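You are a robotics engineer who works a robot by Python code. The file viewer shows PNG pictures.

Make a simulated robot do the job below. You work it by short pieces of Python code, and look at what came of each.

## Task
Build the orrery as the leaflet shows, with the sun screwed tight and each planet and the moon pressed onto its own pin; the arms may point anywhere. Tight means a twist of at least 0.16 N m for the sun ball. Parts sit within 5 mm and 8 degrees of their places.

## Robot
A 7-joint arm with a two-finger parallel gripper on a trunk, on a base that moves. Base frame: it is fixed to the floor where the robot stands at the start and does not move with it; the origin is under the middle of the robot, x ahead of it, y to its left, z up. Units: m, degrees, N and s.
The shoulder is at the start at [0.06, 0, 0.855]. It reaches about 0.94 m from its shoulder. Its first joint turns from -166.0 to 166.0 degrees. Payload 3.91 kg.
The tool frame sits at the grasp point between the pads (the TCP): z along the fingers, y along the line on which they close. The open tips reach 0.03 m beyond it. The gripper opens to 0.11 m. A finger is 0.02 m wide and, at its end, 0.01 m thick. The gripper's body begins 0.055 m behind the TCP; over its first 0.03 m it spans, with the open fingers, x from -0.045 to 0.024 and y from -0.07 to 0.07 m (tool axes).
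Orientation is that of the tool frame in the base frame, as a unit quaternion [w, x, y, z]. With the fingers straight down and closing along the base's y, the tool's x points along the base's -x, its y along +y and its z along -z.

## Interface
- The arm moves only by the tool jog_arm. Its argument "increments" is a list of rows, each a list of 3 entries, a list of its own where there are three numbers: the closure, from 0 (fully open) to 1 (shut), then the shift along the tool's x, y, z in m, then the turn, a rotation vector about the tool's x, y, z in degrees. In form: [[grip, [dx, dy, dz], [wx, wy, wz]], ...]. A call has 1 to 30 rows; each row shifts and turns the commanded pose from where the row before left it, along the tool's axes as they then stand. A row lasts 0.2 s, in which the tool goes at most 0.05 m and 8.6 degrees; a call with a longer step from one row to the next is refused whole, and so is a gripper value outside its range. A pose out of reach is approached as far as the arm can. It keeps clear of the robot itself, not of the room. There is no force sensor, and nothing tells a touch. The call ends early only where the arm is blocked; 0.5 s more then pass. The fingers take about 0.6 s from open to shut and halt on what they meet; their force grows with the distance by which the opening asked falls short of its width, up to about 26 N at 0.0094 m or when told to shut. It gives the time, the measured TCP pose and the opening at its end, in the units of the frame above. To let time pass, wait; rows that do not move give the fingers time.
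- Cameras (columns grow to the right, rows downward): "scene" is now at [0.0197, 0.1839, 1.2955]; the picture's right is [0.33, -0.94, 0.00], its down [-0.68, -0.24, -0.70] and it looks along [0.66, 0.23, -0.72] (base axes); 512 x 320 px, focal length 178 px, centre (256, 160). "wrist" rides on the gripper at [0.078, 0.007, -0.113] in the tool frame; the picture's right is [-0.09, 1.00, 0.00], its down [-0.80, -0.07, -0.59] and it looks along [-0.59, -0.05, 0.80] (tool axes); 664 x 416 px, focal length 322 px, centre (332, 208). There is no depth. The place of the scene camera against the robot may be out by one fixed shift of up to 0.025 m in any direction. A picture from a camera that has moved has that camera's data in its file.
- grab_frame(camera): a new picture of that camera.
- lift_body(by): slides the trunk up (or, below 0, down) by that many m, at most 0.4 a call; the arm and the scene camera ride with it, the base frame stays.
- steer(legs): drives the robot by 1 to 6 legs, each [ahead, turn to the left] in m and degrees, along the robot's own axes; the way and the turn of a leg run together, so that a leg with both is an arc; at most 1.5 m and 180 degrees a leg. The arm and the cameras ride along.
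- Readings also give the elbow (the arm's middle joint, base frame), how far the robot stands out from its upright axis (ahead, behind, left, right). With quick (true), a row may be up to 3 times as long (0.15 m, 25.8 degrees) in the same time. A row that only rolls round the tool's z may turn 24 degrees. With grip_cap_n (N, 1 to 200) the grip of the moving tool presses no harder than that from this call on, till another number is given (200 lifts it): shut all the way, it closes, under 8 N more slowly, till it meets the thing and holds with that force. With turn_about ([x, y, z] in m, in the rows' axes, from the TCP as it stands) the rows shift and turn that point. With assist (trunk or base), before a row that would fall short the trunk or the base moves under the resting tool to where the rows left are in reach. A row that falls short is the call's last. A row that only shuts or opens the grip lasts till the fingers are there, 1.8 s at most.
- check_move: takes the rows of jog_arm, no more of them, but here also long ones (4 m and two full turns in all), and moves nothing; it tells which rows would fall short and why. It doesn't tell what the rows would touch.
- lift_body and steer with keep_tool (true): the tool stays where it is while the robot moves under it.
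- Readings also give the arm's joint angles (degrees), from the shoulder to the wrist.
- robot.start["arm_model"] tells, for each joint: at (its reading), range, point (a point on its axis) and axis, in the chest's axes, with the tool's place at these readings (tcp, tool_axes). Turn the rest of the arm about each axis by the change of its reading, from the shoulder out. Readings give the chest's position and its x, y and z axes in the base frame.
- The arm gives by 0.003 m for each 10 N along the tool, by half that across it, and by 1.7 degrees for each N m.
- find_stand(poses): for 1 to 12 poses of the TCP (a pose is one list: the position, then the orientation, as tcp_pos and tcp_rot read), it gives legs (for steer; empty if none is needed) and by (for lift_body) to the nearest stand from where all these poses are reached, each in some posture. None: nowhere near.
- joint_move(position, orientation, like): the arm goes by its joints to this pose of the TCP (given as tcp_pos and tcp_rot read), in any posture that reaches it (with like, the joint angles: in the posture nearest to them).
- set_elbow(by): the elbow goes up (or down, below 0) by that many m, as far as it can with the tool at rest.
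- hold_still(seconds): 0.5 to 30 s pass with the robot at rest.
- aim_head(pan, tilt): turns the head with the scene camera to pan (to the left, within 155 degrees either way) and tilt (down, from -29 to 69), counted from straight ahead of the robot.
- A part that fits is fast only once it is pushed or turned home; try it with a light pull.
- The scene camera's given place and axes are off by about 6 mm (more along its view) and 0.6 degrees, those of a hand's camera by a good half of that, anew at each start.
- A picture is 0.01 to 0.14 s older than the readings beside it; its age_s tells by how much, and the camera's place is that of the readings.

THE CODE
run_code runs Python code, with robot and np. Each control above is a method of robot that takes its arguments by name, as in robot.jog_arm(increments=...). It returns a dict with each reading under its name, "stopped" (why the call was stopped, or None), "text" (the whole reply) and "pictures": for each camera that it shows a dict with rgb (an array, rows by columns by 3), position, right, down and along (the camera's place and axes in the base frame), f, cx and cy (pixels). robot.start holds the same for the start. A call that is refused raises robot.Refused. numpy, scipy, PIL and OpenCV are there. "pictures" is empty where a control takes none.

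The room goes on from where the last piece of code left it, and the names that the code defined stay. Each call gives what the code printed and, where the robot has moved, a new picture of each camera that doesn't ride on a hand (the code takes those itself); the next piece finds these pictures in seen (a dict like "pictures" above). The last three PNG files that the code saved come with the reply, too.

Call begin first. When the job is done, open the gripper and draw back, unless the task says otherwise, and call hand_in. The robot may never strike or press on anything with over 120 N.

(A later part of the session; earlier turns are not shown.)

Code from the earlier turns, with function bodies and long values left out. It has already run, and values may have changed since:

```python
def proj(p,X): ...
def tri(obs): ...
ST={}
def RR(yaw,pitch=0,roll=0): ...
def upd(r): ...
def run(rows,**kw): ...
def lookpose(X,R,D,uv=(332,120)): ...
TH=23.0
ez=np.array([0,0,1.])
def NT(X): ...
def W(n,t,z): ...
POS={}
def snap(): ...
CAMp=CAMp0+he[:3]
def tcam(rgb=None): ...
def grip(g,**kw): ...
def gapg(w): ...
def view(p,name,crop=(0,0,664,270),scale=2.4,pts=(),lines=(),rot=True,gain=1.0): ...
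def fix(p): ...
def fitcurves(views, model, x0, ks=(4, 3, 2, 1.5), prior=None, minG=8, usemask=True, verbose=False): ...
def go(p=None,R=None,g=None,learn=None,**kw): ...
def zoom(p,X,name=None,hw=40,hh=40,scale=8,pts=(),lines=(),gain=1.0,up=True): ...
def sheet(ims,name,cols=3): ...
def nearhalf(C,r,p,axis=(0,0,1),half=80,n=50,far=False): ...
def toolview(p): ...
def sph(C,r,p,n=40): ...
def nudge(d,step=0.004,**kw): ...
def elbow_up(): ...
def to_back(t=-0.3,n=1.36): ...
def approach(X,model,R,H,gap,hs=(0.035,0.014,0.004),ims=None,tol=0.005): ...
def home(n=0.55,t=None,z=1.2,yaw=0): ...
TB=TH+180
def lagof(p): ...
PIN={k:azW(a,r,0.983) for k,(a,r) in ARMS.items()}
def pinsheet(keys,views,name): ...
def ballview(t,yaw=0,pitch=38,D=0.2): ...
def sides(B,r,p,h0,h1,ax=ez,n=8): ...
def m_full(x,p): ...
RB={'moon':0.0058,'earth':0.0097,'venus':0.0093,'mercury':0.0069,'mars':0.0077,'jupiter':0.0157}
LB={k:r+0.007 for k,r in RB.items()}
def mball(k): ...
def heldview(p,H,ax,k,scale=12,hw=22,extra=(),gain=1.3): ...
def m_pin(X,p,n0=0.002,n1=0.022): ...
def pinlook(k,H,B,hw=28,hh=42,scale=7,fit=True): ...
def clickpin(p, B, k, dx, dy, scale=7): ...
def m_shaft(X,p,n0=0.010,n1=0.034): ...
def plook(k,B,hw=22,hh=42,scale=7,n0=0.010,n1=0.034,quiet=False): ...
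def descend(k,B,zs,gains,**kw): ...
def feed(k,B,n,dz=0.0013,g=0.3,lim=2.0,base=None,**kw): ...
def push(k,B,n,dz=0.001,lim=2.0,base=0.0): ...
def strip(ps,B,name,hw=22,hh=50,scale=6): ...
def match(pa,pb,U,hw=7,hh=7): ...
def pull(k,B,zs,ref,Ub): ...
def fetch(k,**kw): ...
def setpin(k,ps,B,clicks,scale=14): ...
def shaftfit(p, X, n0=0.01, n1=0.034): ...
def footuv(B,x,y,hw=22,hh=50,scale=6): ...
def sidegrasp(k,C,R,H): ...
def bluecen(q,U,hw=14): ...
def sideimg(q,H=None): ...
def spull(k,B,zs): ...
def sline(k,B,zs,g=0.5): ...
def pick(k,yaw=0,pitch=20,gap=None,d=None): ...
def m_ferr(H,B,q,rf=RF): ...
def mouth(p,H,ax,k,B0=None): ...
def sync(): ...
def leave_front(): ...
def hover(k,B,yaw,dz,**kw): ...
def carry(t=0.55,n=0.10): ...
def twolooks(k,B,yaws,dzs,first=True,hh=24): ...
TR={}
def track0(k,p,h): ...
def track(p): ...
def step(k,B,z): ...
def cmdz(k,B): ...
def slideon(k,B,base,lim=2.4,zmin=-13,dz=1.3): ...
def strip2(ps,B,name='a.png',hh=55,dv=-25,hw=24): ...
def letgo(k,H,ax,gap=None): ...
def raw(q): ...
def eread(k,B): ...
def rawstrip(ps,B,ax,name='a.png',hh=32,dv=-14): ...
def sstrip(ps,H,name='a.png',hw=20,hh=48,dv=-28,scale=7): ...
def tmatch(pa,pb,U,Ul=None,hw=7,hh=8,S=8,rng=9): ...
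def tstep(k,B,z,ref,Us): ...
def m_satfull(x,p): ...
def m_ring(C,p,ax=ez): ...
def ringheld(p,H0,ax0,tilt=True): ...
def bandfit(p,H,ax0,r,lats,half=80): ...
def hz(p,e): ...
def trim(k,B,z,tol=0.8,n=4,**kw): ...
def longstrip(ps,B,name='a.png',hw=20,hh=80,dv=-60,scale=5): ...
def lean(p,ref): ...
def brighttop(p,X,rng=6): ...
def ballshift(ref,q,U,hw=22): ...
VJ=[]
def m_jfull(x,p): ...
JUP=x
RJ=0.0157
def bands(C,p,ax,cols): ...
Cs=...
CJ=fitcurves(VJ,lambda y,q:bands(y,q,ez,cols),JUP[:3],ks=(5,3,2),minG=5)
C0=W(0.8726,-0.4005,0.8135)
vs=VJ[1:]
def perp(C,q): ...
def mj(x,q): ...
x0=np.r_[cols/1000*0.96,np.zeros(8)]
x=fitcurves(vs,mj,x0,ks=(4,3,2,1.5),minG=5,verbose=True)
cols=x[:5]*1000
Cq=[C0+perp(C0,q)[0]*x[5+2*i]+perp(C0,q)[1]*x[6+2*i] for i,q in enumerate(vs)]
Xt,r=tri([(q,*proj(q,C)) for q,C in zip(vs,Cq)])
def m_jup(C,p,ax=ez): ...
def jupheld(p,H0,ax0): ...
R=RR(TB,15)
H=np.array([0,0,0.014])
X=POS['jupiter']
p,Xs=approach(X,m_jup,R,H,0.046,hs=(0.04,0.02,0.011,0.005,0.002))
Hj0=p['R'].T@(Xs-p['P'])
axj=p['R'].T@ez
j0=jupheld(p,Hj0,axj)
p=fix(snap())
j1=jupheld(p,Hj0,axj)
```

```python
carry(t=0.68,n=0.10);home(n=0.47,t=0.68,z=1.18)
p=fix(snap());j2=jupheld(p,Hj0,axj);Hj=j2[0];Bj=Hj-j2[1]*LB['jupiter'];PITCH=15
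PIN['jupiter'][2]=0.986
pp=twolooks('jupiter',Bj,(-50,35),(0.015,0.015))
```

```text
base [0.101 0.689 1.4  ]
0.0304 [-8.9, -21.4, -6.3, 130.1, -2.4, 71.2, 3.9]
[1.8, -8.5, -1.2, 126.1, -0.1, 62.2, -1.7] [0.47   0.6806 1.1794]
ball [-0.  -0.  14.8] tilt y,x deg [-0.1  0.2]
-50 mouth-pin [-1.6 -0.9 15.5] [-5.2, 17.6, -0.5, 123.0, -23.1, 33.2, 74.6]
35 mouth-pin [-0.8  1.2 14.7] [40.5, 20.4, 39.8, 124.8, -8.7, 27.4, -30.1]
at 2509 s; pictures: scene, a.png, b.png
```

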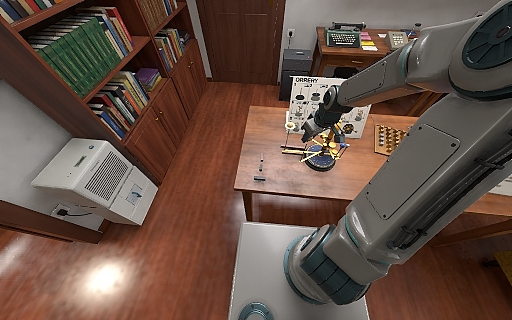

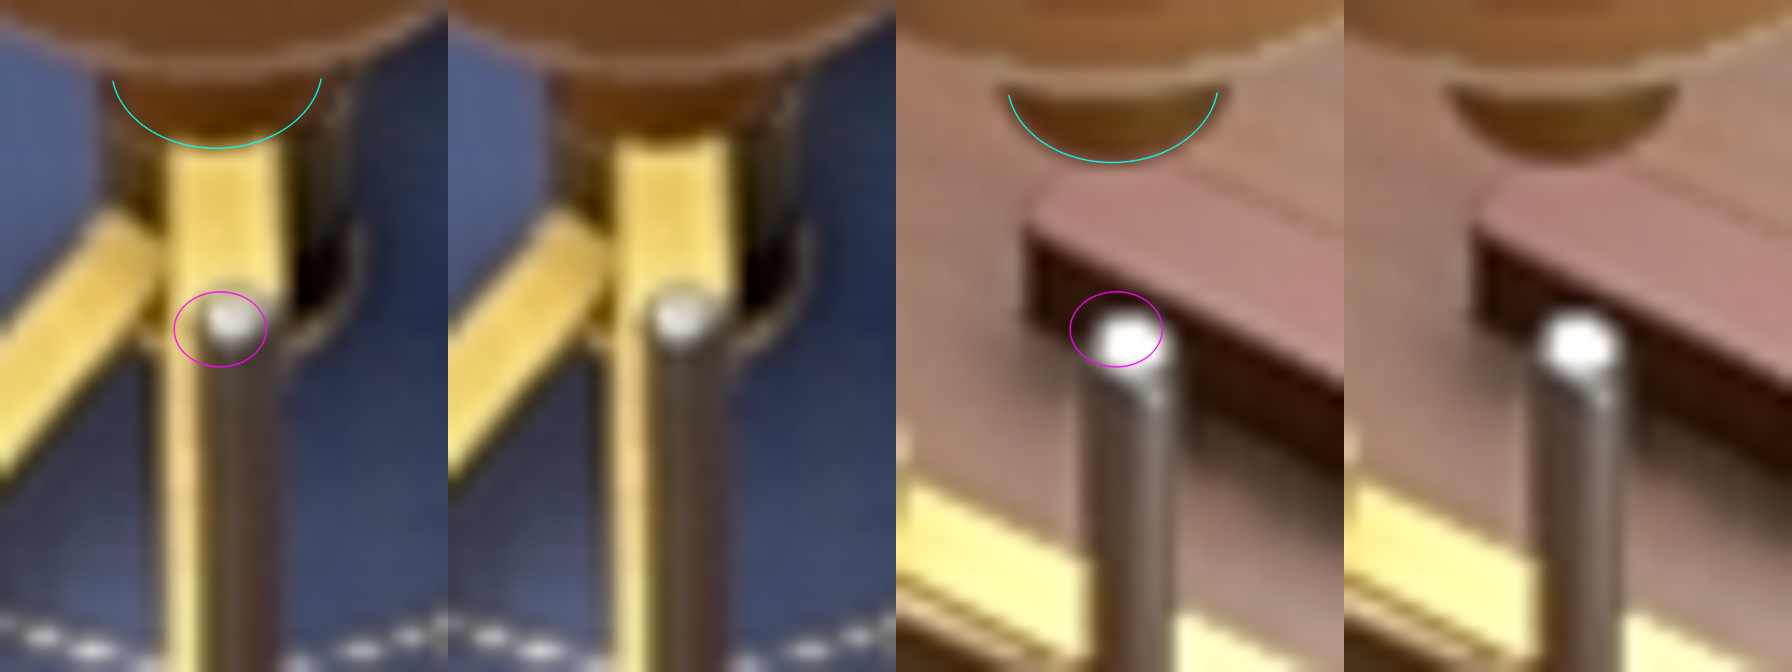

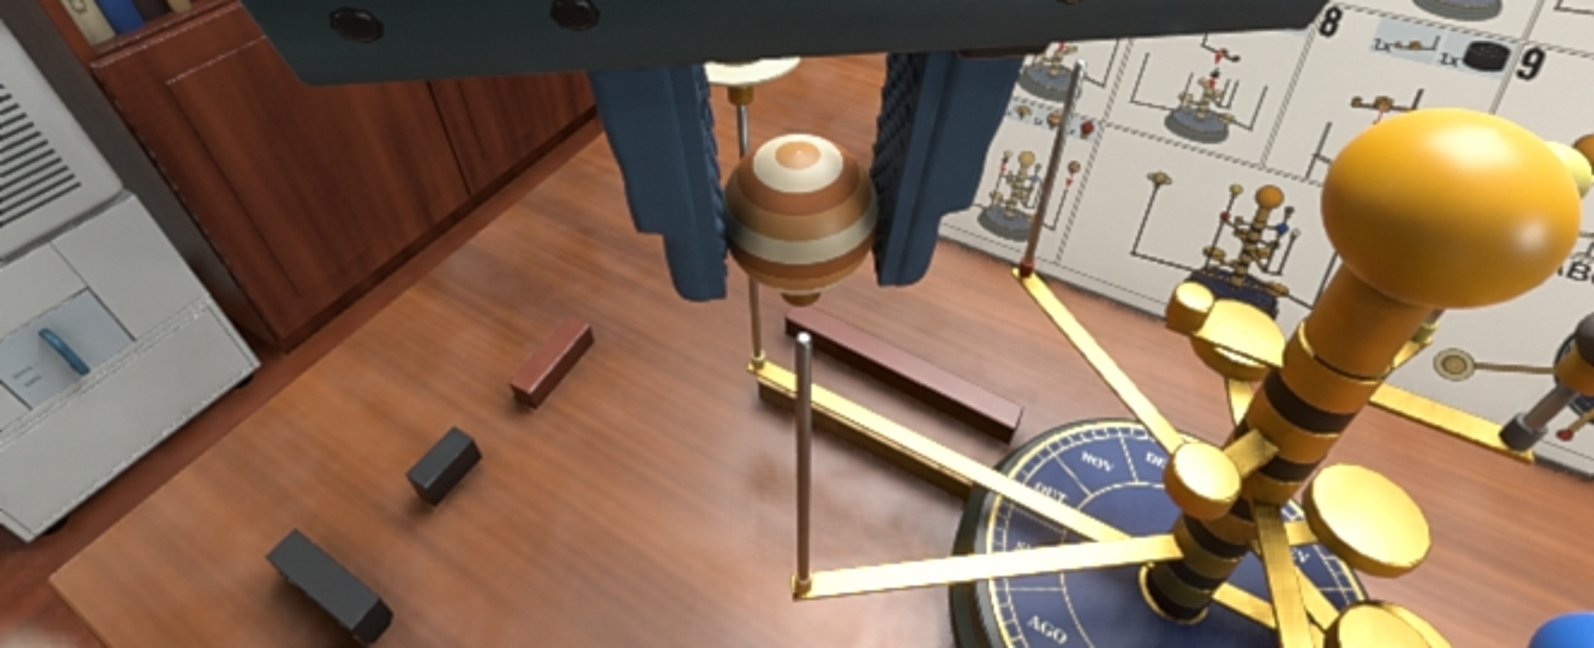

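```python
setpin('jupiter',pp,Bj,[(12.5,-9),(14.5,17)])
kw=dict(n0=0.012,n1=0.04,hh=42,scale=7)
p,e,ims=descend('jupiter',Bj,(0.011,0.008,0.0055,0.0035),(0.7,0.5,0.5,0.4),**kw)
p,e,im=trim('jupiter',Bj,0.0022,**kw);sheet(ims+[im],'b.png',5)
pJ2=p;TR['p']=p;TR['U']=proj(p,PIN['jupiter']-ez*0.129);TR['last']=(p,TR['U'].copy());print(TR['U'])
z=cmdz('jupiter',Bj);ps=[p]
while z>-3.5:
    z-=1.4;q,r=step('jupiter',Bj,z);ps.append(q)
    if r-z>2.8: print('resists');break
longstrip(ps,Bj,dv=-62,hh=84)
```

```text
each [array([0.5967, 0.6869, 0.986 ]), array([0.5973, 0.6888, 0.986 ])] tri [0.5959 0.6881 0.9879] [array([0.1, 0.1]), array([ 0.1, -0.1])] old [0.5985 0.6884 0.986 ]
new [0.5963 0.688  0.9865]
tool xy [-5.7  0.3] z 14.2 cmd z 14.5 give -0.3 shaft off 0.3 gap 0.0304
tool xy [-3.8 -0.2] z 10.8 cmd z 11.3 give -0.6 shaft off 1.1 gap 0.0304
tool xy [-1.6 -0.7] z 7.1 cmd z 8.6 give -1.4 shaft off 1.3 gap 0.0304
tool xy [-2.2  0.1] z 7.0 cmd z 6.9 give 0.1 shaft off 0.5 gap 0.0304
tool xy [-1.2 -0.2] z 3.8 cmd z 3.4 give 0.4 shaft off 0.6 gap 0.0304
tool xy [-1.2 -0.2] z 3.8 cmd z 3.4 give 0.4 shaft off 0.6 gap 0.0304
tool xy [-0.6 -0.2] z 2.7 cmd z 2.3 give 0.4 shaft off 1.0 gap 0.0304
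left [ 0.1 -0.2]
[327.7985  35.5338]
nt [0.3 0.6] z 0.3 cmd 0.9 give -0.6 collar [327.8   36.03] 0.97 0.0304
nt [-0.1  1. ] z -0.3 cmd -0.5 give 0.2 collar [327.8   36.53] 0.99 0.0304
nt [-1.6 -1.1] z -1.4 cmd -1.9 give 0.5 collar [326.8   37.91] 0.98 0.0304
nt [-1.5  0.4] z -1.4 cmd -3.3 give 1.9 collar [326.17  38.16] 0.96 0.0304
nt [0.5 1. ] z -5.2 cmd -4.7 give -0.5 collar [327.67  40.28] 0.95 0.0304
at 2516 s; pictures: scene, b.png, a.png
```

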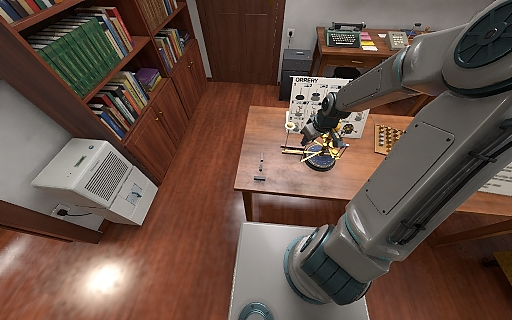

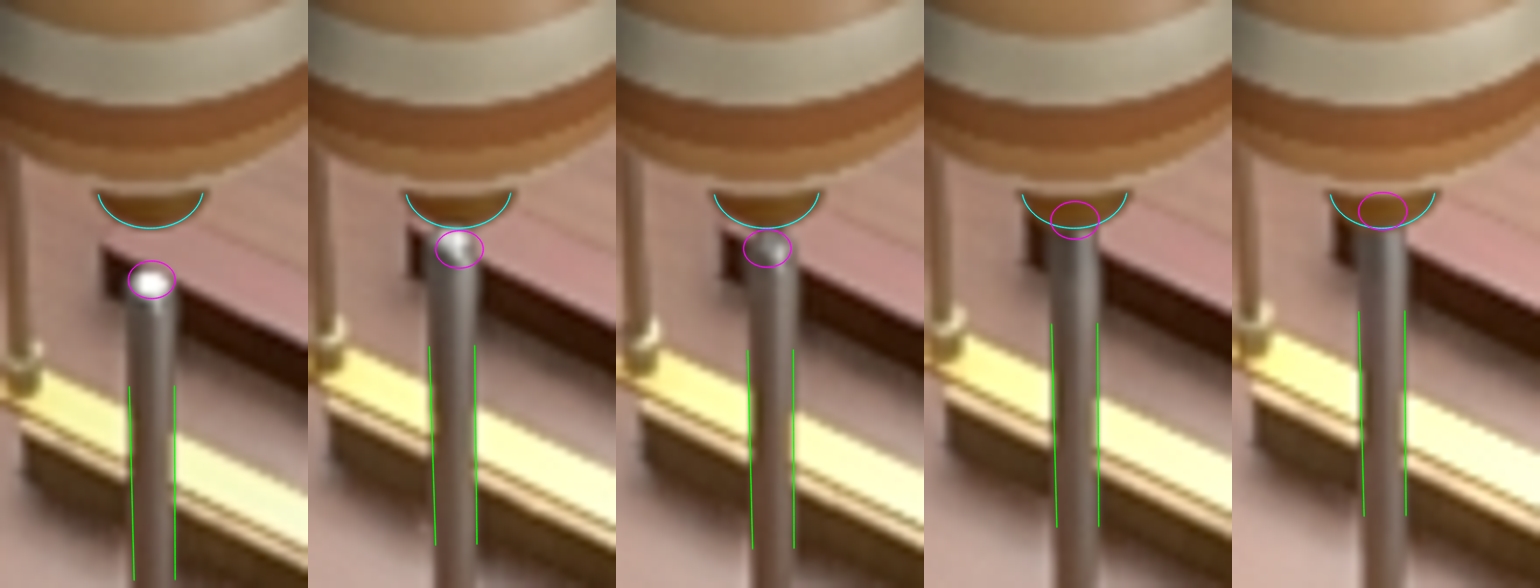

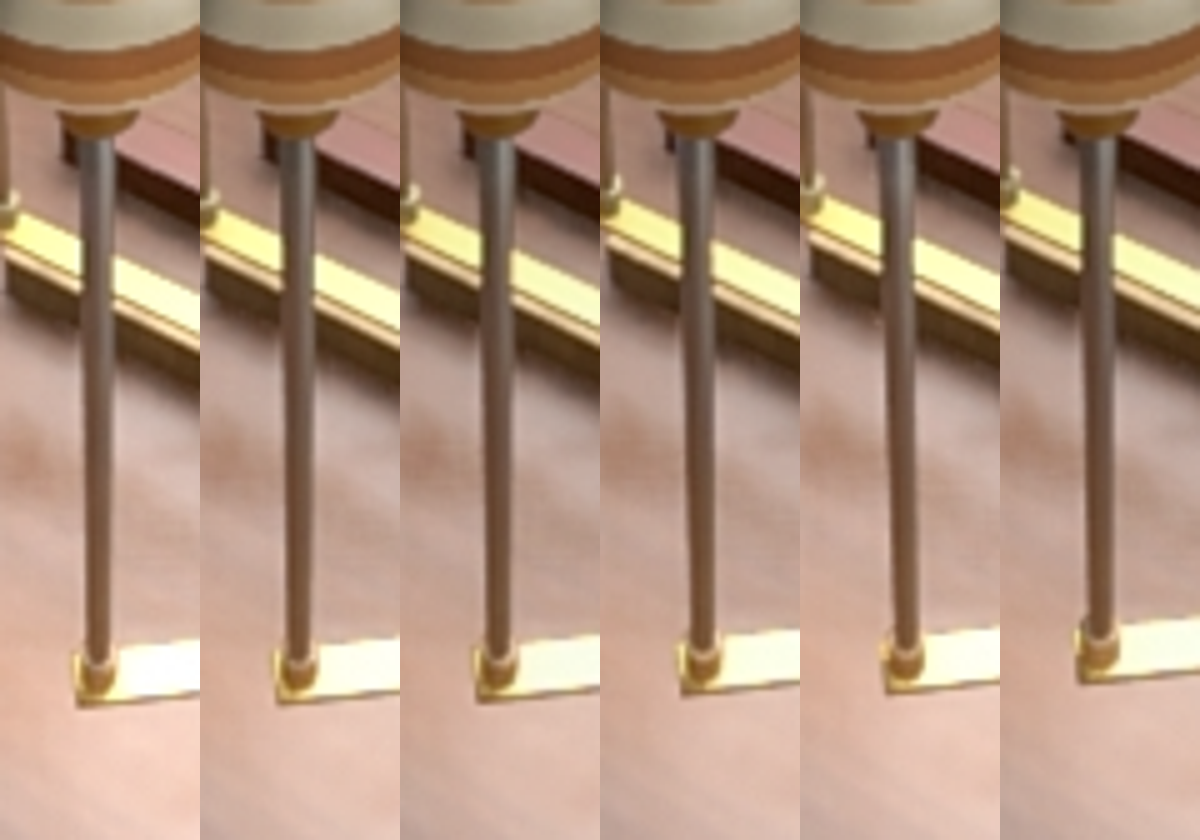

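```python
Uj=proj(tcam(),Hj)
grip(1.0,grip_cap_n=1.0);upd(robot.hold_still(seconds=0.6));q0=fix(snap());print(ST['gap'],ballshift(ps[-1],q0,Uj),track(q0))
for z in (-3.3,-2.0):
    q,r=step('jupiter',Bj,z);print('    ball shift px',ballshift(q0,q,Uj))
grip(1.0,grip_cap_n=200);q=fix(snap());print(ST['gap'],ballshift(pJ2,q,Uj));j3=jupheld(q,Hj0,axj)
```

```text
0.0314 [0. 0.] (array([327.2985,  40.5338]), np.float32(0.9665085))
nt [-1.2  0.8] z -4.1 cmd -3.3 give -0.8 collar [326.8   40.16] 0.98 0.0314
    ball shift px [0. 0.]
nt [-0.7 -0. ] z -3.2 cmd -2.0 give -1.2 collar [326.67  39.16] 0.98 0.0314
    ball shift px [0. 0.]
0.0303 [0. 0.]
ball [ 0.  -0.1 14.9] tilt y,x deg [0.  0.2]
at 2519 s; pictures: scene
```

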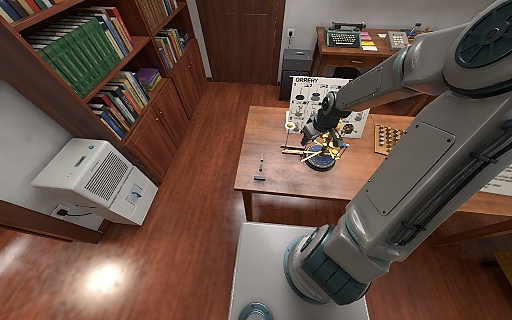

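```python
def presshome(k,B,zs=(-4,-5.5,-7,-8.5,-10,-11.3,-12.5,-13.6),lim=3.4,base=0,back=(-10.3,-8,-6.7)):
    ps=[]
    for z in zs:
        q,r=step(k,B,z);ps.append(q)
        if r-z-base>lim: break
    for zb in back:
        if zb>z: q,r=step(k,B,zb);ps.append(q)
    return ps
def weaktest(k,B,H,hw,n=4):
    U=proj(tcam(),H);grip(1.0,grip_cap_n=1.0);upd(robot.hold_still(seconds=0.6));q0=fix(snap());print('weak grip',ST['gap']);z=cmdz(k,B);ps=[q0]
    for i in range(n):
        z+=1.4;q,r=step(k,B,z);ps.append(q);s=ballshift(q0,q,U,hw);print('    ball shift px',s)
        if s[1]<-3.5: break
    return ps
ps=presshome('jupiter',Bj);longstrip(ps,Bj,'b.png',dv=-62,hh=84)
ps=weaktest('jupiter',Bj,Hj,20);longstrip(ps,Bj,dv=-62,hh=84)
```

```text
nt [-1.4 -0.6] z -5.1 cmd -4 give -1.1 collar [327.17  40.91] 0.96 0.0303
nt [-1.5 -0.6] z -5.3 cmd -5.5 give 0.2 collar [327.05  40.78] 0.98 0.0303
nt [-2.2  1. ] z -7.2 cmd -7 give -0.2 collar [326.17  41.16] 0.96 0.0303
nt [-2.   1.6] z -8.4 cmd -8.5 give 0.1 collar [326.3   41.91] 0.95 0.0303
nt [-0.8  1.5] z -7.8 cmd -10 give 2.2 collar [325.42  41.41] 0.97 0.0303
nt [-2.2  1. ] z -8.4 cmd -11.3 give 2.9 collar [325.42  41.41] 0.97 0.0303
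nt [-2.6  3.1] z -10.0 cmd -12.5 give 2.5 collar [323.92  41.41] 0.97 0.0303
nt [-2.   3.2] z -10.3 cmd -13.6 give 3.3 collar [322.55  41.41] 0.98 0.0303
nt [-1.2  0.3] z -9.2 cmd -10.3 give 1.1 collar [323.05  41.53] 0.97 0.0303
nt [-1.9  1.5] z -8.8 cmd -8 give -0.8 collar [323.55  41.91] 0.97 0.0303
nt [-0.9  0.4] z -7.6 cmd -6.7 give -0.9 collar [324.55  41.53] 0.97 0.0303
weak grip 0.0311
nt [-0.   0.5] z -6.7 cmd -5.3 give -1.4 collar [327.67  42.03] 0.97 0.0311
    ball shift px [-0.17  0.  ]
nt [ 0.4 -1. ] z -4.5 cmd -3.9 give -0.6 collar [329.55  41.91] 0.97 0.0313
    ball shift px [-0.5  -0.83]
nt [-0.2 -0.5] z -1.3 cmd -2.5 give 1.2 collar [328.05  39.66] 0.97 0.0313
    ball shift px [-0.33 -6.5 ]
at 2531 s; pictures: scene, b.png, a.png
```

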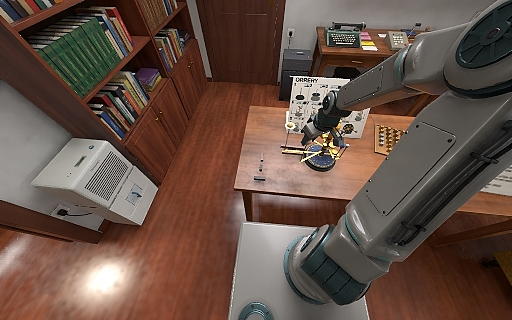

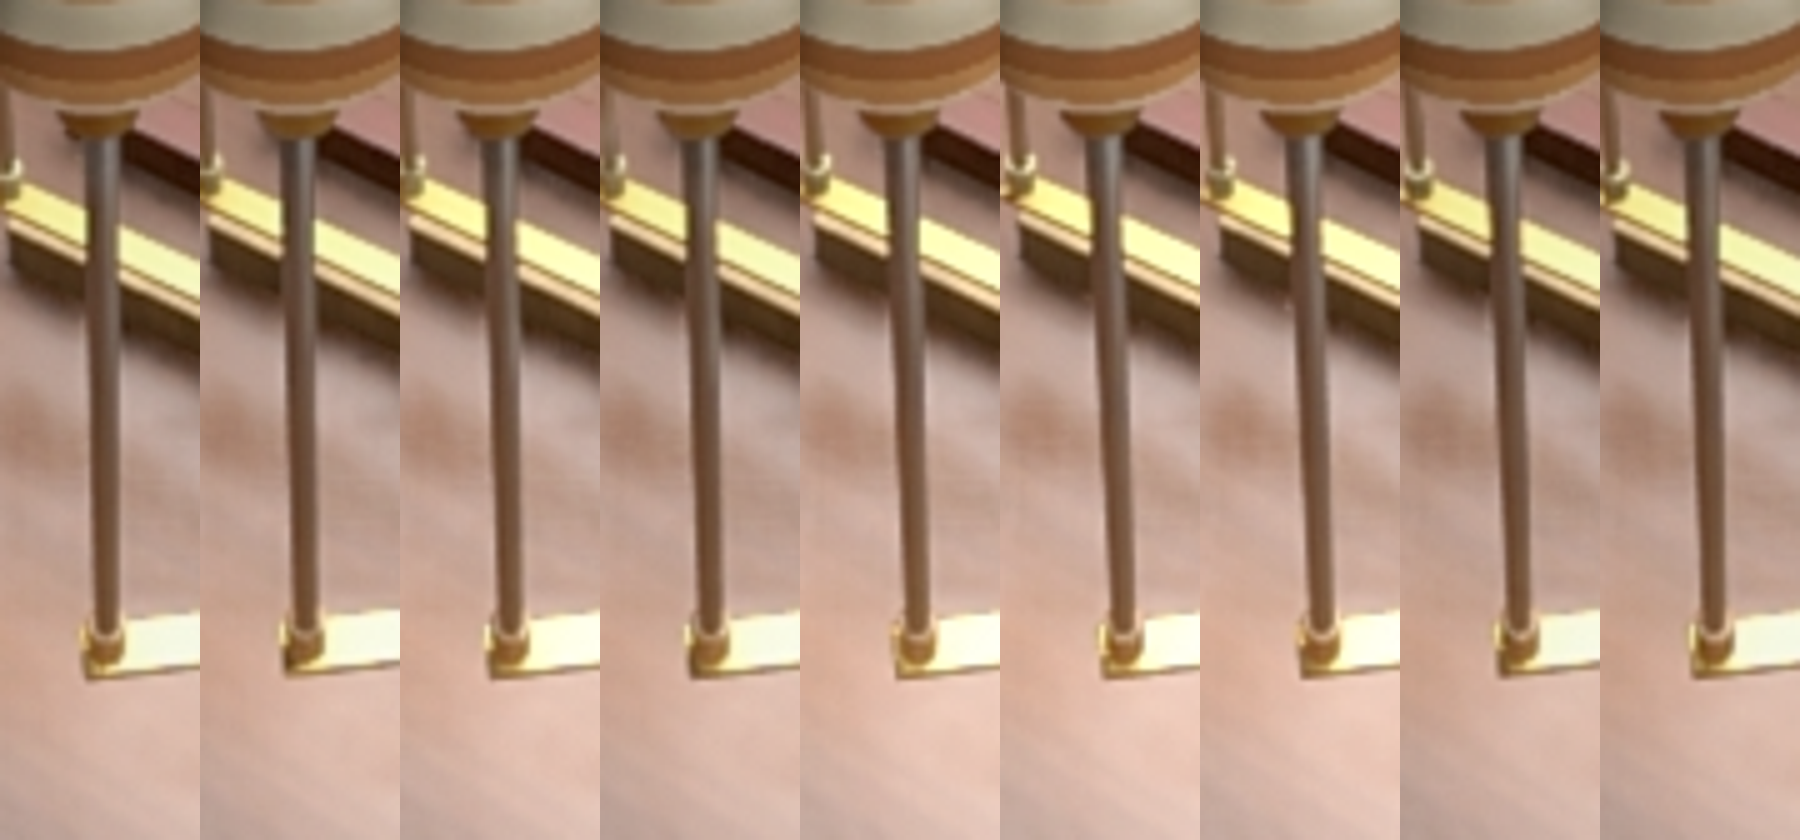

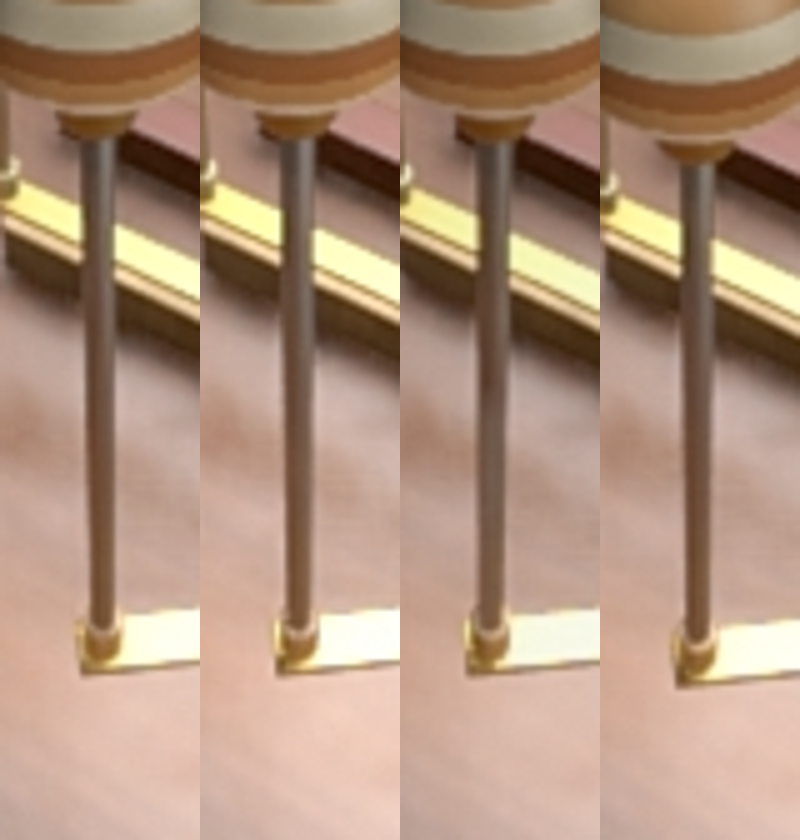

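```python
def openup(gap):
    run([[gapg(gap),[0,0,0],[0,0,0]]]*3,grip_cap_n=200);ST['g']=gapg(gap)
    nudge(ez*0.015,step=0.004);nudge(ez*0.03,step=0.01);p=fix(snap());view(p,'d.png');return p
openup(0.048)
leave_front();to_back(t=-0.31,n=1.50)
sync();go(W(0.93,-0.31,1.05),RR(TB,10),g=0.0,step=0.03);elbow_up()
VM=[]
for yw,pt,D in [(0,40,0.2),(80,20,0.19),(0,10,0.19),(-80,20,0.19)]:
    R=RR(TB+yw,pt);P=lookpose(POS['mars'],R,D,uv=(332,130));tip=P+R@[0,0,0.03];assert tip[2]>0.825
    go(P+ez*0.01,R,step=0.02,astep=7);go(P,R,step=0.005);VM.append(fix(snap()))
x=fitcurves(VM,m_full,np.r_[POS['mars'],0.0077,0.0147,0.0042],ks=(6,4,3,2,1.5),minG=5);print(NT(x[:3]),x[3:])
Cq=[]
for q in VM:
    a,b=perp(x[:3],q);y=fitcurves([q],lambda y,q:[(sph(x[:3]+a*y[0]+b*y[1],y[2],q),0)],[0,0,x[3]],ks=(4,3,2,1.2),minG=5);Cq.append(x[:3]+a*y[0]+b*y[1]);print((y*1000).round(2))
Xt,r=tri([(q,*proj(q,C)) for q,C in zip(VM,Cq)]);print(NT(Xt),r)
sheet([zoom(q,x[:3],hw=25,hh=32,scale=8,up=False,gain=1.2,lines=[(c,(0,255,0)) for c,_ in m_full(x,q)]) for q in VM],'a.png',4)
```

```text
[1.0, -18.4, -0.4, 127.6, 0.0, 70.6, 0.2] [0.4195 0.6898 1.2195]
base [   1.504   -0.31  -179.5  ]
[ 0.8729 -0.31    0.8055] [0.0077 0.0148 0.0042]
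[-0.01  0.02  7.67]
[-0.22  0.2   7.61]
[-0.41  0.08  7.64]
[-0.08 -0.06  7.68]
[ 0.8729 -0.3101  0.8054] [array([ 0.1, -0.1]), array([-0.3,  0.4]), array([-0.6,  0. ]), array([-0.2, -0.3])]
at 2601 s; pictures: scene, d.png, a.png
```

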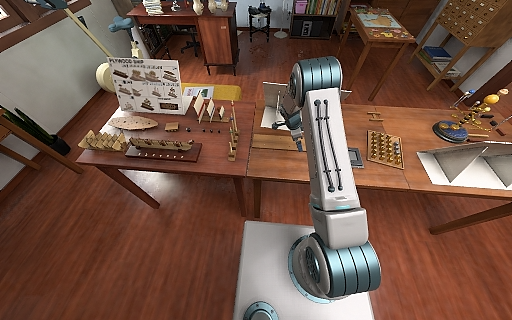

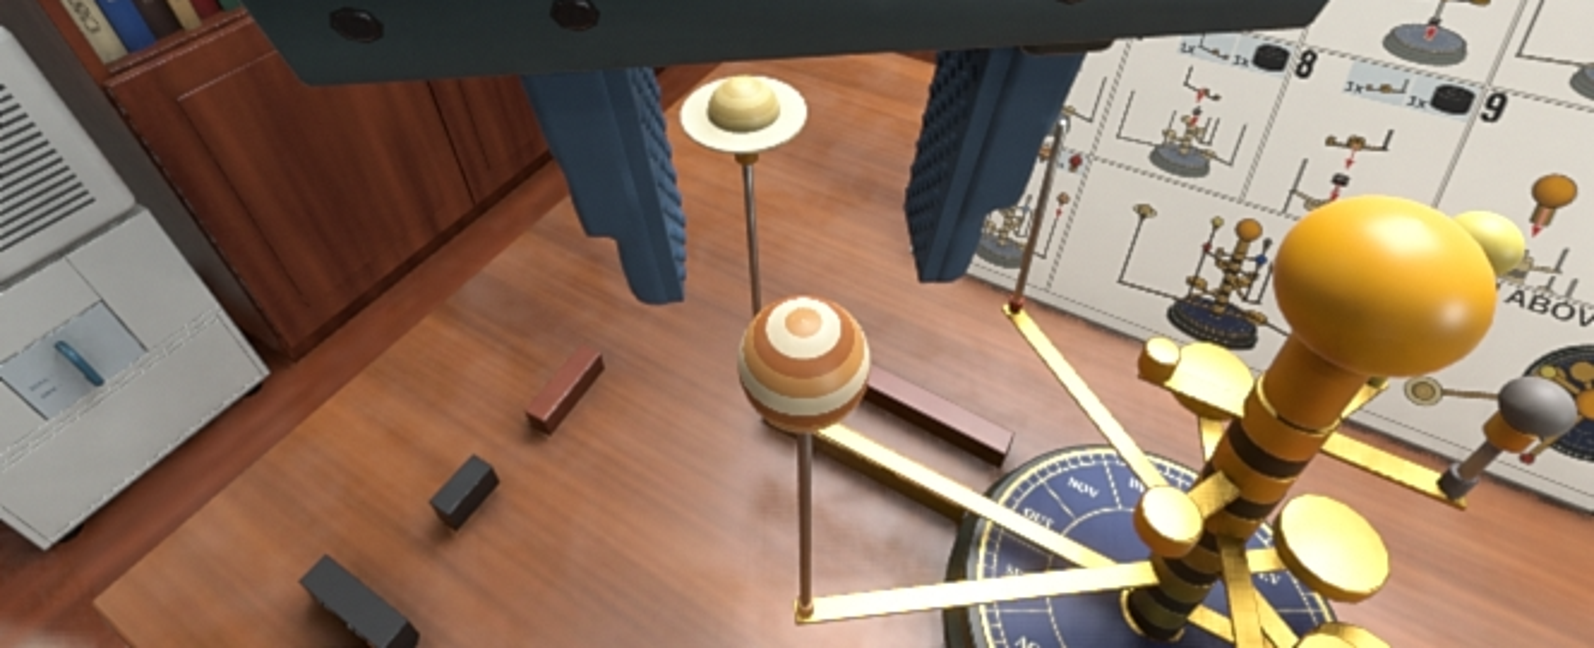

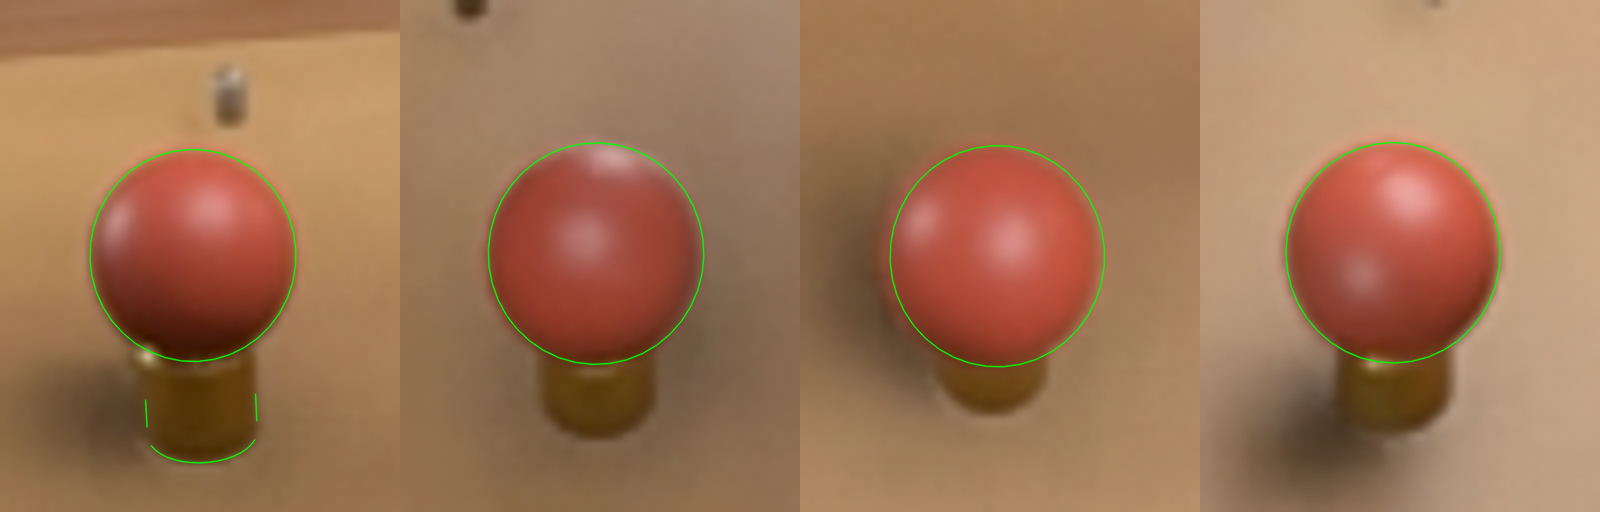

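```python
POS['mars']=Xt.copy();LB['mars']=0.0148
sync();go(ST['cp']+ez*0.05,step=0.02);go(POS['mars']+ez*0.15,RR(TB,0),g=gapg(0.03));elbow_up()
Ha,axa,ims=pick('mars',0,pitch=10);p=fix(snap());pMa=p
print(Ha,axa,mouth(p,Ha,axa,'mars'));sheet(ims,'b.png',3);sheet(heldview(p,Ha,axa,'mars',hw=26),'a.png',2)
```

```text
[3.6, 45.8, 4.2, 98.7, -6.7, 25.9, 5.1]
grasp error (n,t,z mm) [ 0.4 -0.4  0.7]
gap 0.0143 held at [ 0.0005 -0.      0.0178] shift mm [ 0.3 -0.   0.2]
mouth off (y,x mm) [0.08 0.03]
[ 0.0005 -0.      0.0178] [-0.1704 -0.0015 -0.9854] (array([ 0.0005, -0.0001,  0.0178]), array([0.003 , 0.0001, 0.0324]))
at 2617 s; pictures: scene, b.png, a.png
```

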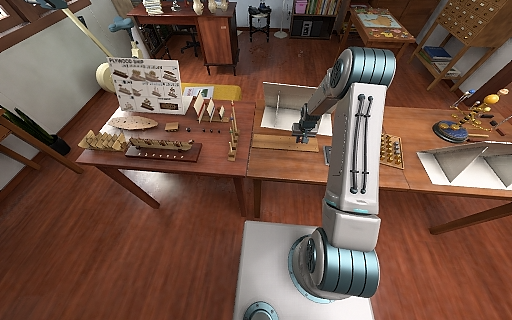

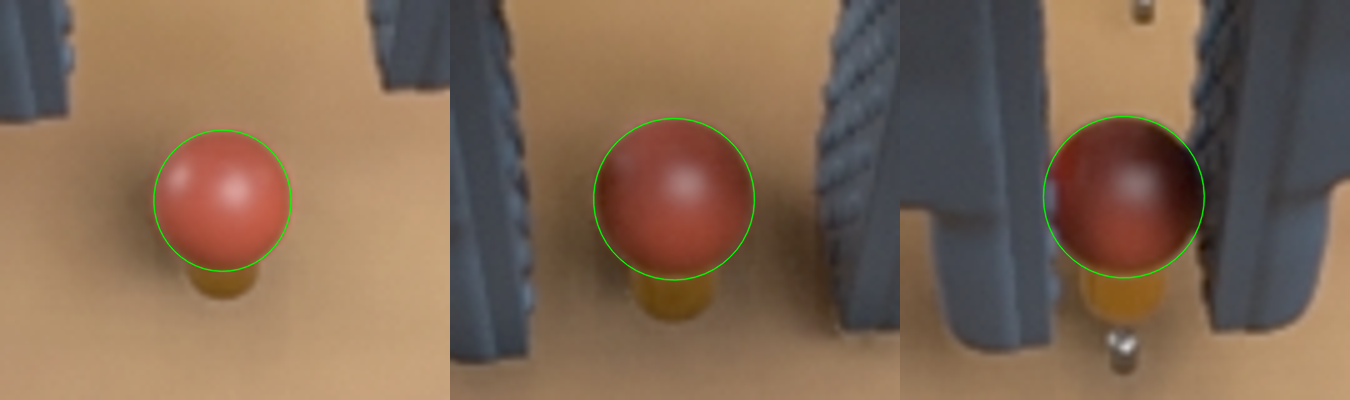

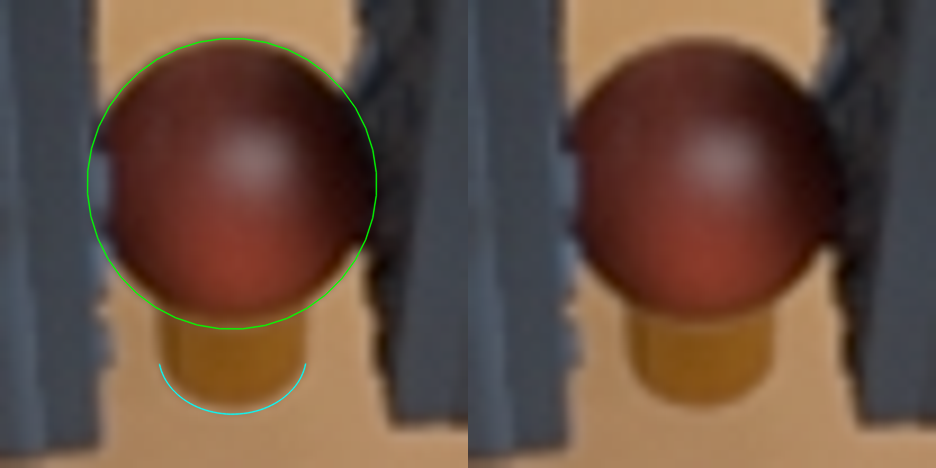

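```python
Ba=np.array([0.0029,0.0001,0.0324]);PITCH=10
carry(t=0.64,n=0.17);home(n=0.55,t=0.64,z=1.18)
PIN['mars'][2]=0.9855
go(W(0.74,0.66,1.15),RR(TH-60,0),step=0.03)
pp=twolooks('mars',Ba,(-120,-38),(0.014,0.014))
print(mouth(pp[-1],Ha,axa,'mars'))
```

```text
base [ 0.168  0.647 -0.3  ]
0.0143 [6.4, -21.7, 5.2, 129.9, 1.6, 71.7, -1.9]
[4.0, -6.4, 3.3, 124.1, 0.5, 62.3, -1.2] [0.5507 0.6396 1.18  ]
-120 mouth-pin [ 0.8 -1.2 13.3] [-17.5, 35.6, -16.7, 94.3, 1.3, 57.3, 122.3]
-38 mouth-pin [ 0.1  0.  14.6] [-3.5, 28.0, 1.7, 105.6, -11.6, 39.8, 51.0]
mouth off (y,x mm) [ 0.35 -0.73]
(array([ 0.0004, -0.0002,  0.0177]), array([0.0036, 0.0002, 0.0322]))
at 2678 s; pictures: scene, a.png, b.png
```

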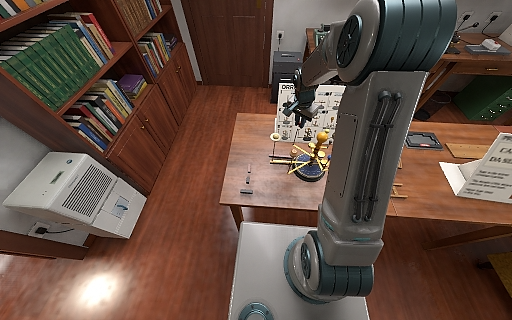

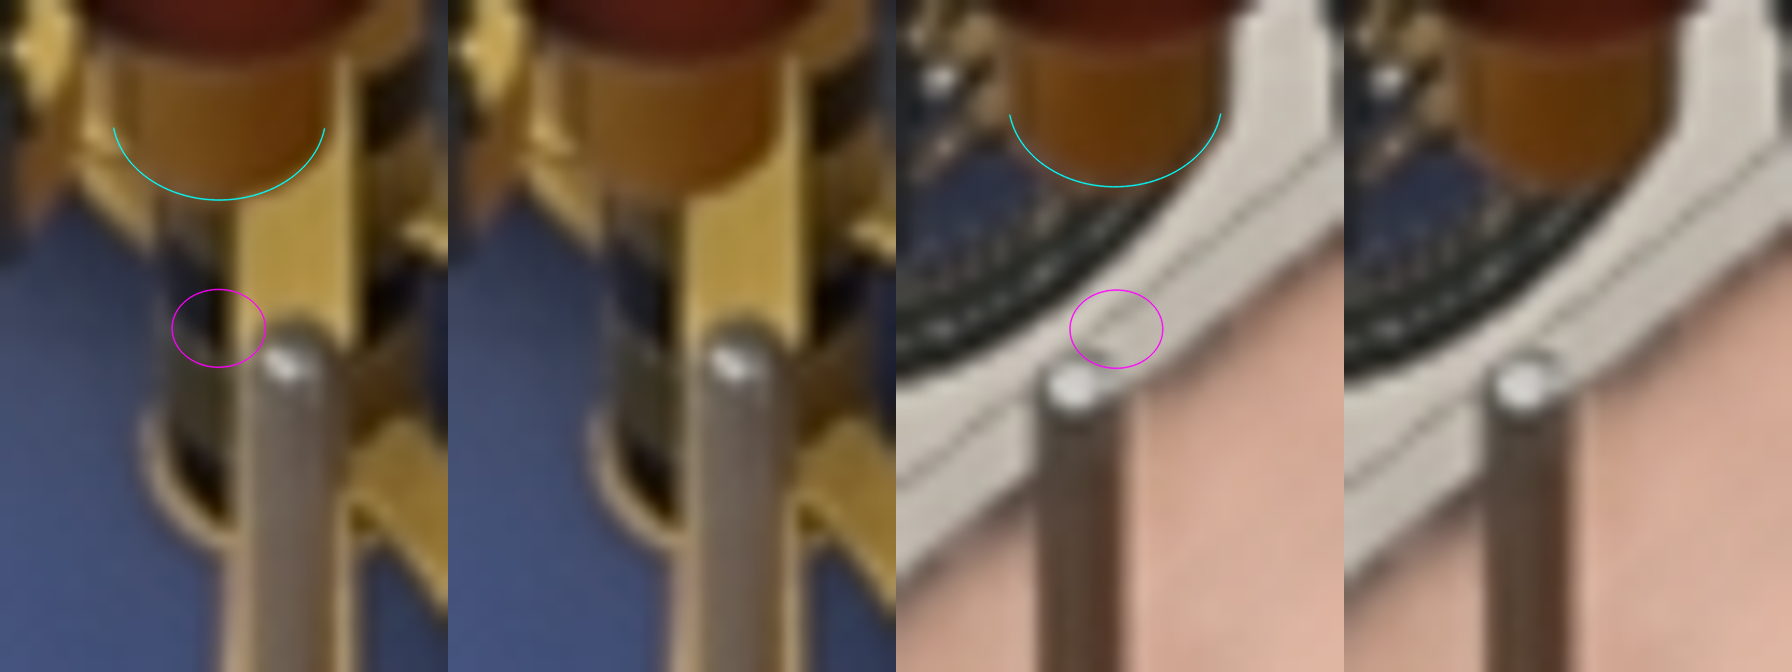

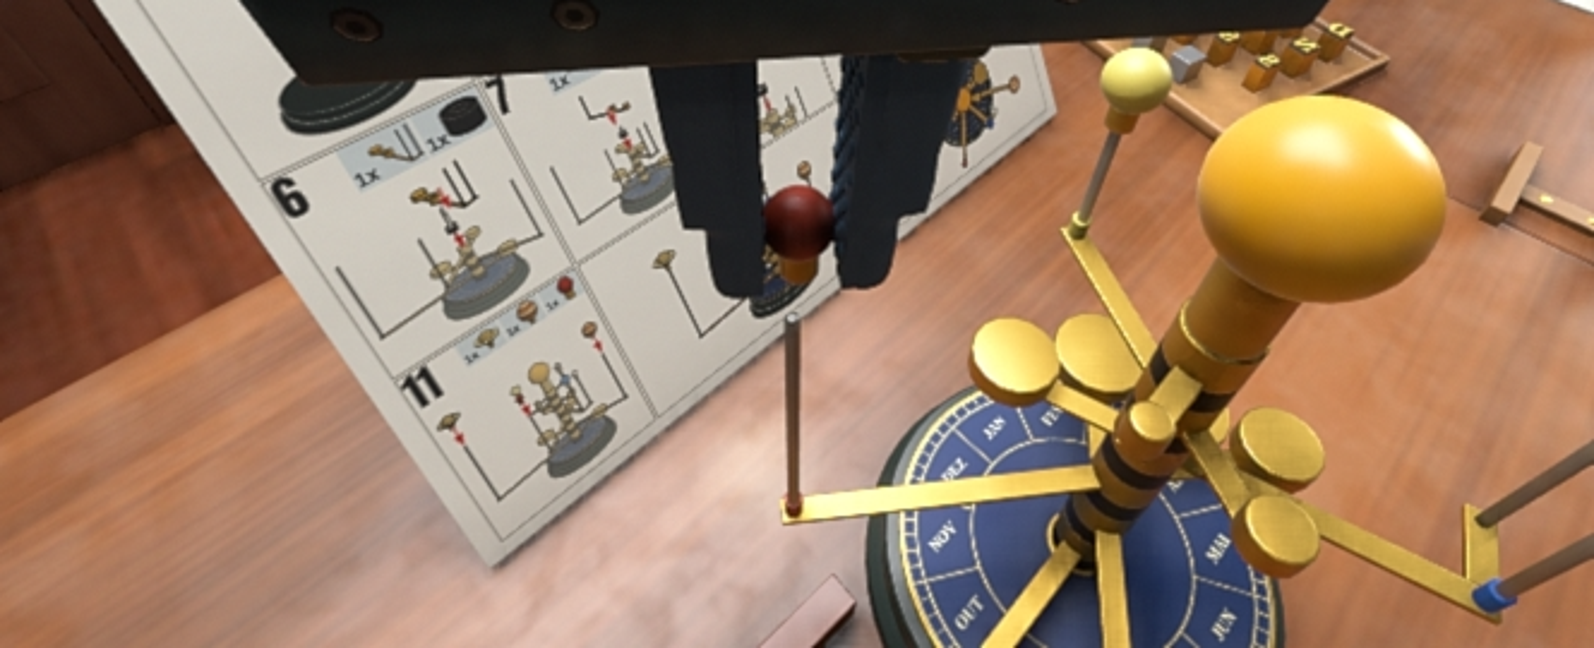

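```python
setpin('mars',pp,Ba,[(76,30),(-37.5,57)])
kw=dict(n0=0.012,n1=0.04,hh=42,scale=7)
p,e,ims=descend('mars',Ba,(0.012,0.009,0.006,0.0038),(0.8,0.5,0.5,0.4),**kw)
p,e,im=trim('mars',Ba,0.0022,**kw);sheet(ims+[im],'b.png',5)
pA2=p;TR['p']=p;TR['U']=proj(p,PIN['mars']-ez*0.101);TR['last']=(p,TR['U'].copy());print(TR['U'])
z=cmdz('mars',Ba);ps=[p]
while z>-3.5:
    z-=1.4;q,r=step('mars',Ba,z);ps.append(q)
    if r-z>2.8: print('resists');break
longstrip(ps,Ba,dv=-45,hh=75)
```

```text
each [array([0.746 , 0.6612, 0.9855]), array([0.7459, 0.6624, 0.9855])] tri [0.746  0.6619 0.9856] [array([-0.6, -0.8]), array([-0.6,  0.8])] old [0.7467 0.6596 0.9855]
new [0.746  0.6618 0.9853]
tool xy [-4.4 -1.8] z 14.8 cmd z 14.2 give 0.6 shaft off 0.6 gap 0.0143
tool xy [-1.6 -0.5] z 12.8 cmd z 11.4 give 1.4 shaft off 0.5 gap 0.0143
tool xy [-0.9  0. ] z 7.5 cmd z 7.6 give -0.1 shaft off 0.5 gap 0.0143
tool xy [-1.8  0.6] z 5.1 cmd z 6.1 give -1.0 shaft off 0.2 gap 0.0143
tool xy [-1.4 -0.6] z 5.2 cmd z 4.8 give 0.4 shaft off 0.1 gap 0.0143
tool xy [-1.4 -0.6] z 5.2 cmd z 4.8 give 0.4 shaft off 0.1 gap 0.0143
tool xy [-1.4 -0.5] z 3.6 cmd z 2.7 give 0.9 shaft off 0.2 gap 0.0143
tool xy [-0.3  0.1] z 2.3 cmd z 1.7 give 0.5 shaft off 0.6 gap 0.0143
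left [0.  0.1]
[329.9715  71.7953]
nt [0.3 0.8] z 0.2 cmd 0.3 give -0.1 collar [329.97  71.67] 1.0 0.0143
nt [ 1.2 -0.6] z -0.5 cmd -1.1 give 0.6 collar [329.85  71.17] 0.99 0.0143
nt [ 0.2 -0.2] z -1.8 cmd -2.5 give 0.7 collar [329.97  71.42] 0.98 0.0143
nt [0.5 0.1] z -3.0 cmd -3.9 give 0.9 collar [328.97  71.8 ] 0.97 0.0143
at 2685 s; pictures: scene, b.png, a.png
```

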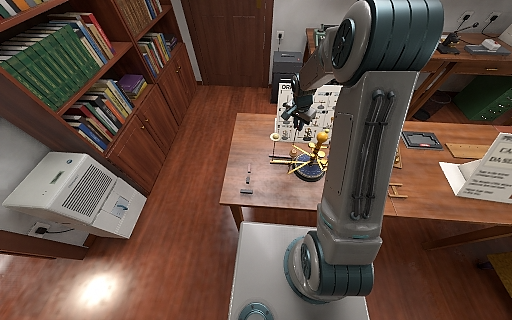

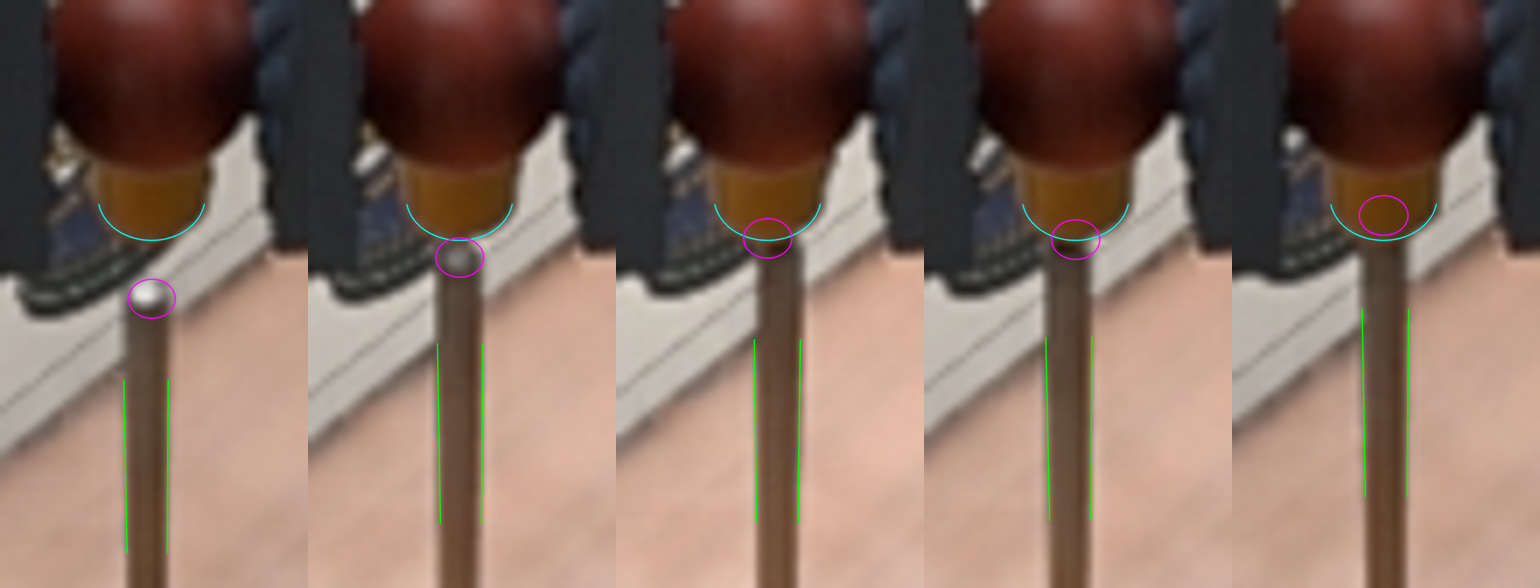

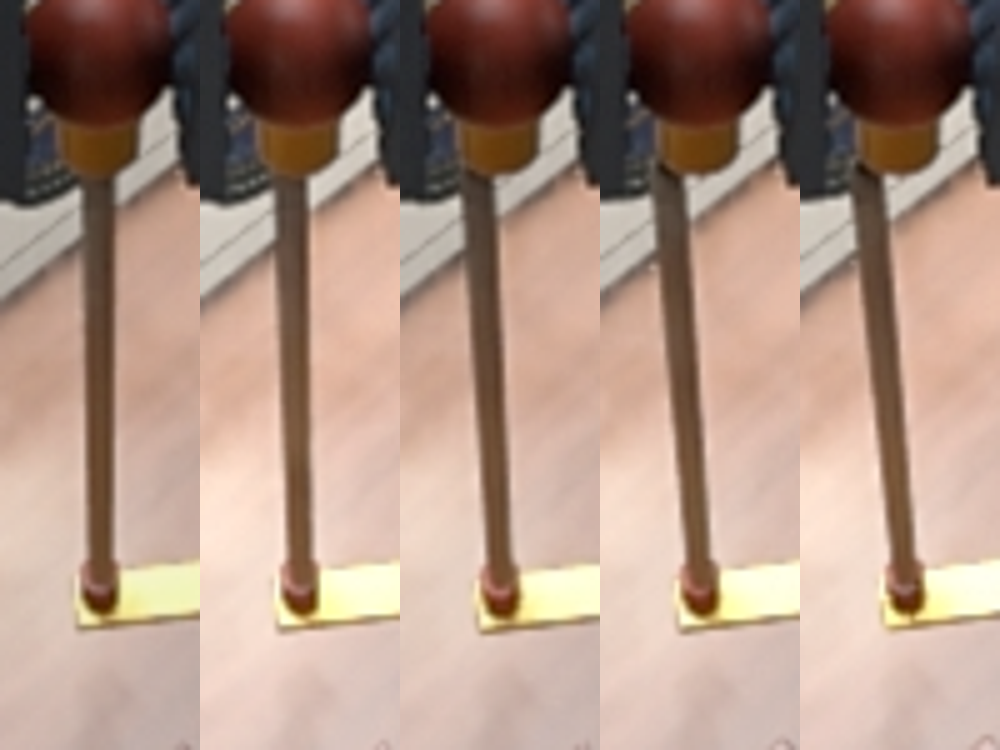

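```python
psMiss=list(ps)
for z in (0,5,11): q,r=step('mars',Ba,z)
ray_=(Ba-CAMp)/np.linalg.norm(Ba-CAMp);Ba=Ba+ray_*0.0018;print(Ba)
print(mouth(q,Ha,axa,'mars'))
pp=twolooks('mars',Ba,(-120,-38),(0.012,0.012),first=False)
```

```text
nt [ 0.8 -1.4] z -0.5 cmd 0 give -0.5 collar [330.22  71.05] 0.98 0.0143
nt [0.2 1.1] z 5.6 cmd 5 give 0.6 collar [329.47  69.3 ] 0.99 0.0143
nt [-0.6  0.1] z 11.0 cmd 11 give -0.0 collar [330.97  66.55] 0.99 0.0143
[0.0021 0.     0.034 ]
mouth off (y,x mm) [-0.01 -0.33]
(array([0.0004, 0.0002, 0.0178]), array([0.0033, 0.0002, 0.0323]))
-120 mouth-pin [ 0.3 -1.4 12. ] [-18.3, 35.5, -17.5, 94.6, 2.2, 56.8, 121.4]
-38 mouth-pin [ 0.2 -0.9 11.6] [-3.2, 27.9, 2.6, 106.2, -12.7, 39.2, 52.3]
at 2695 s; pictures: scene, a.png, b.png
```

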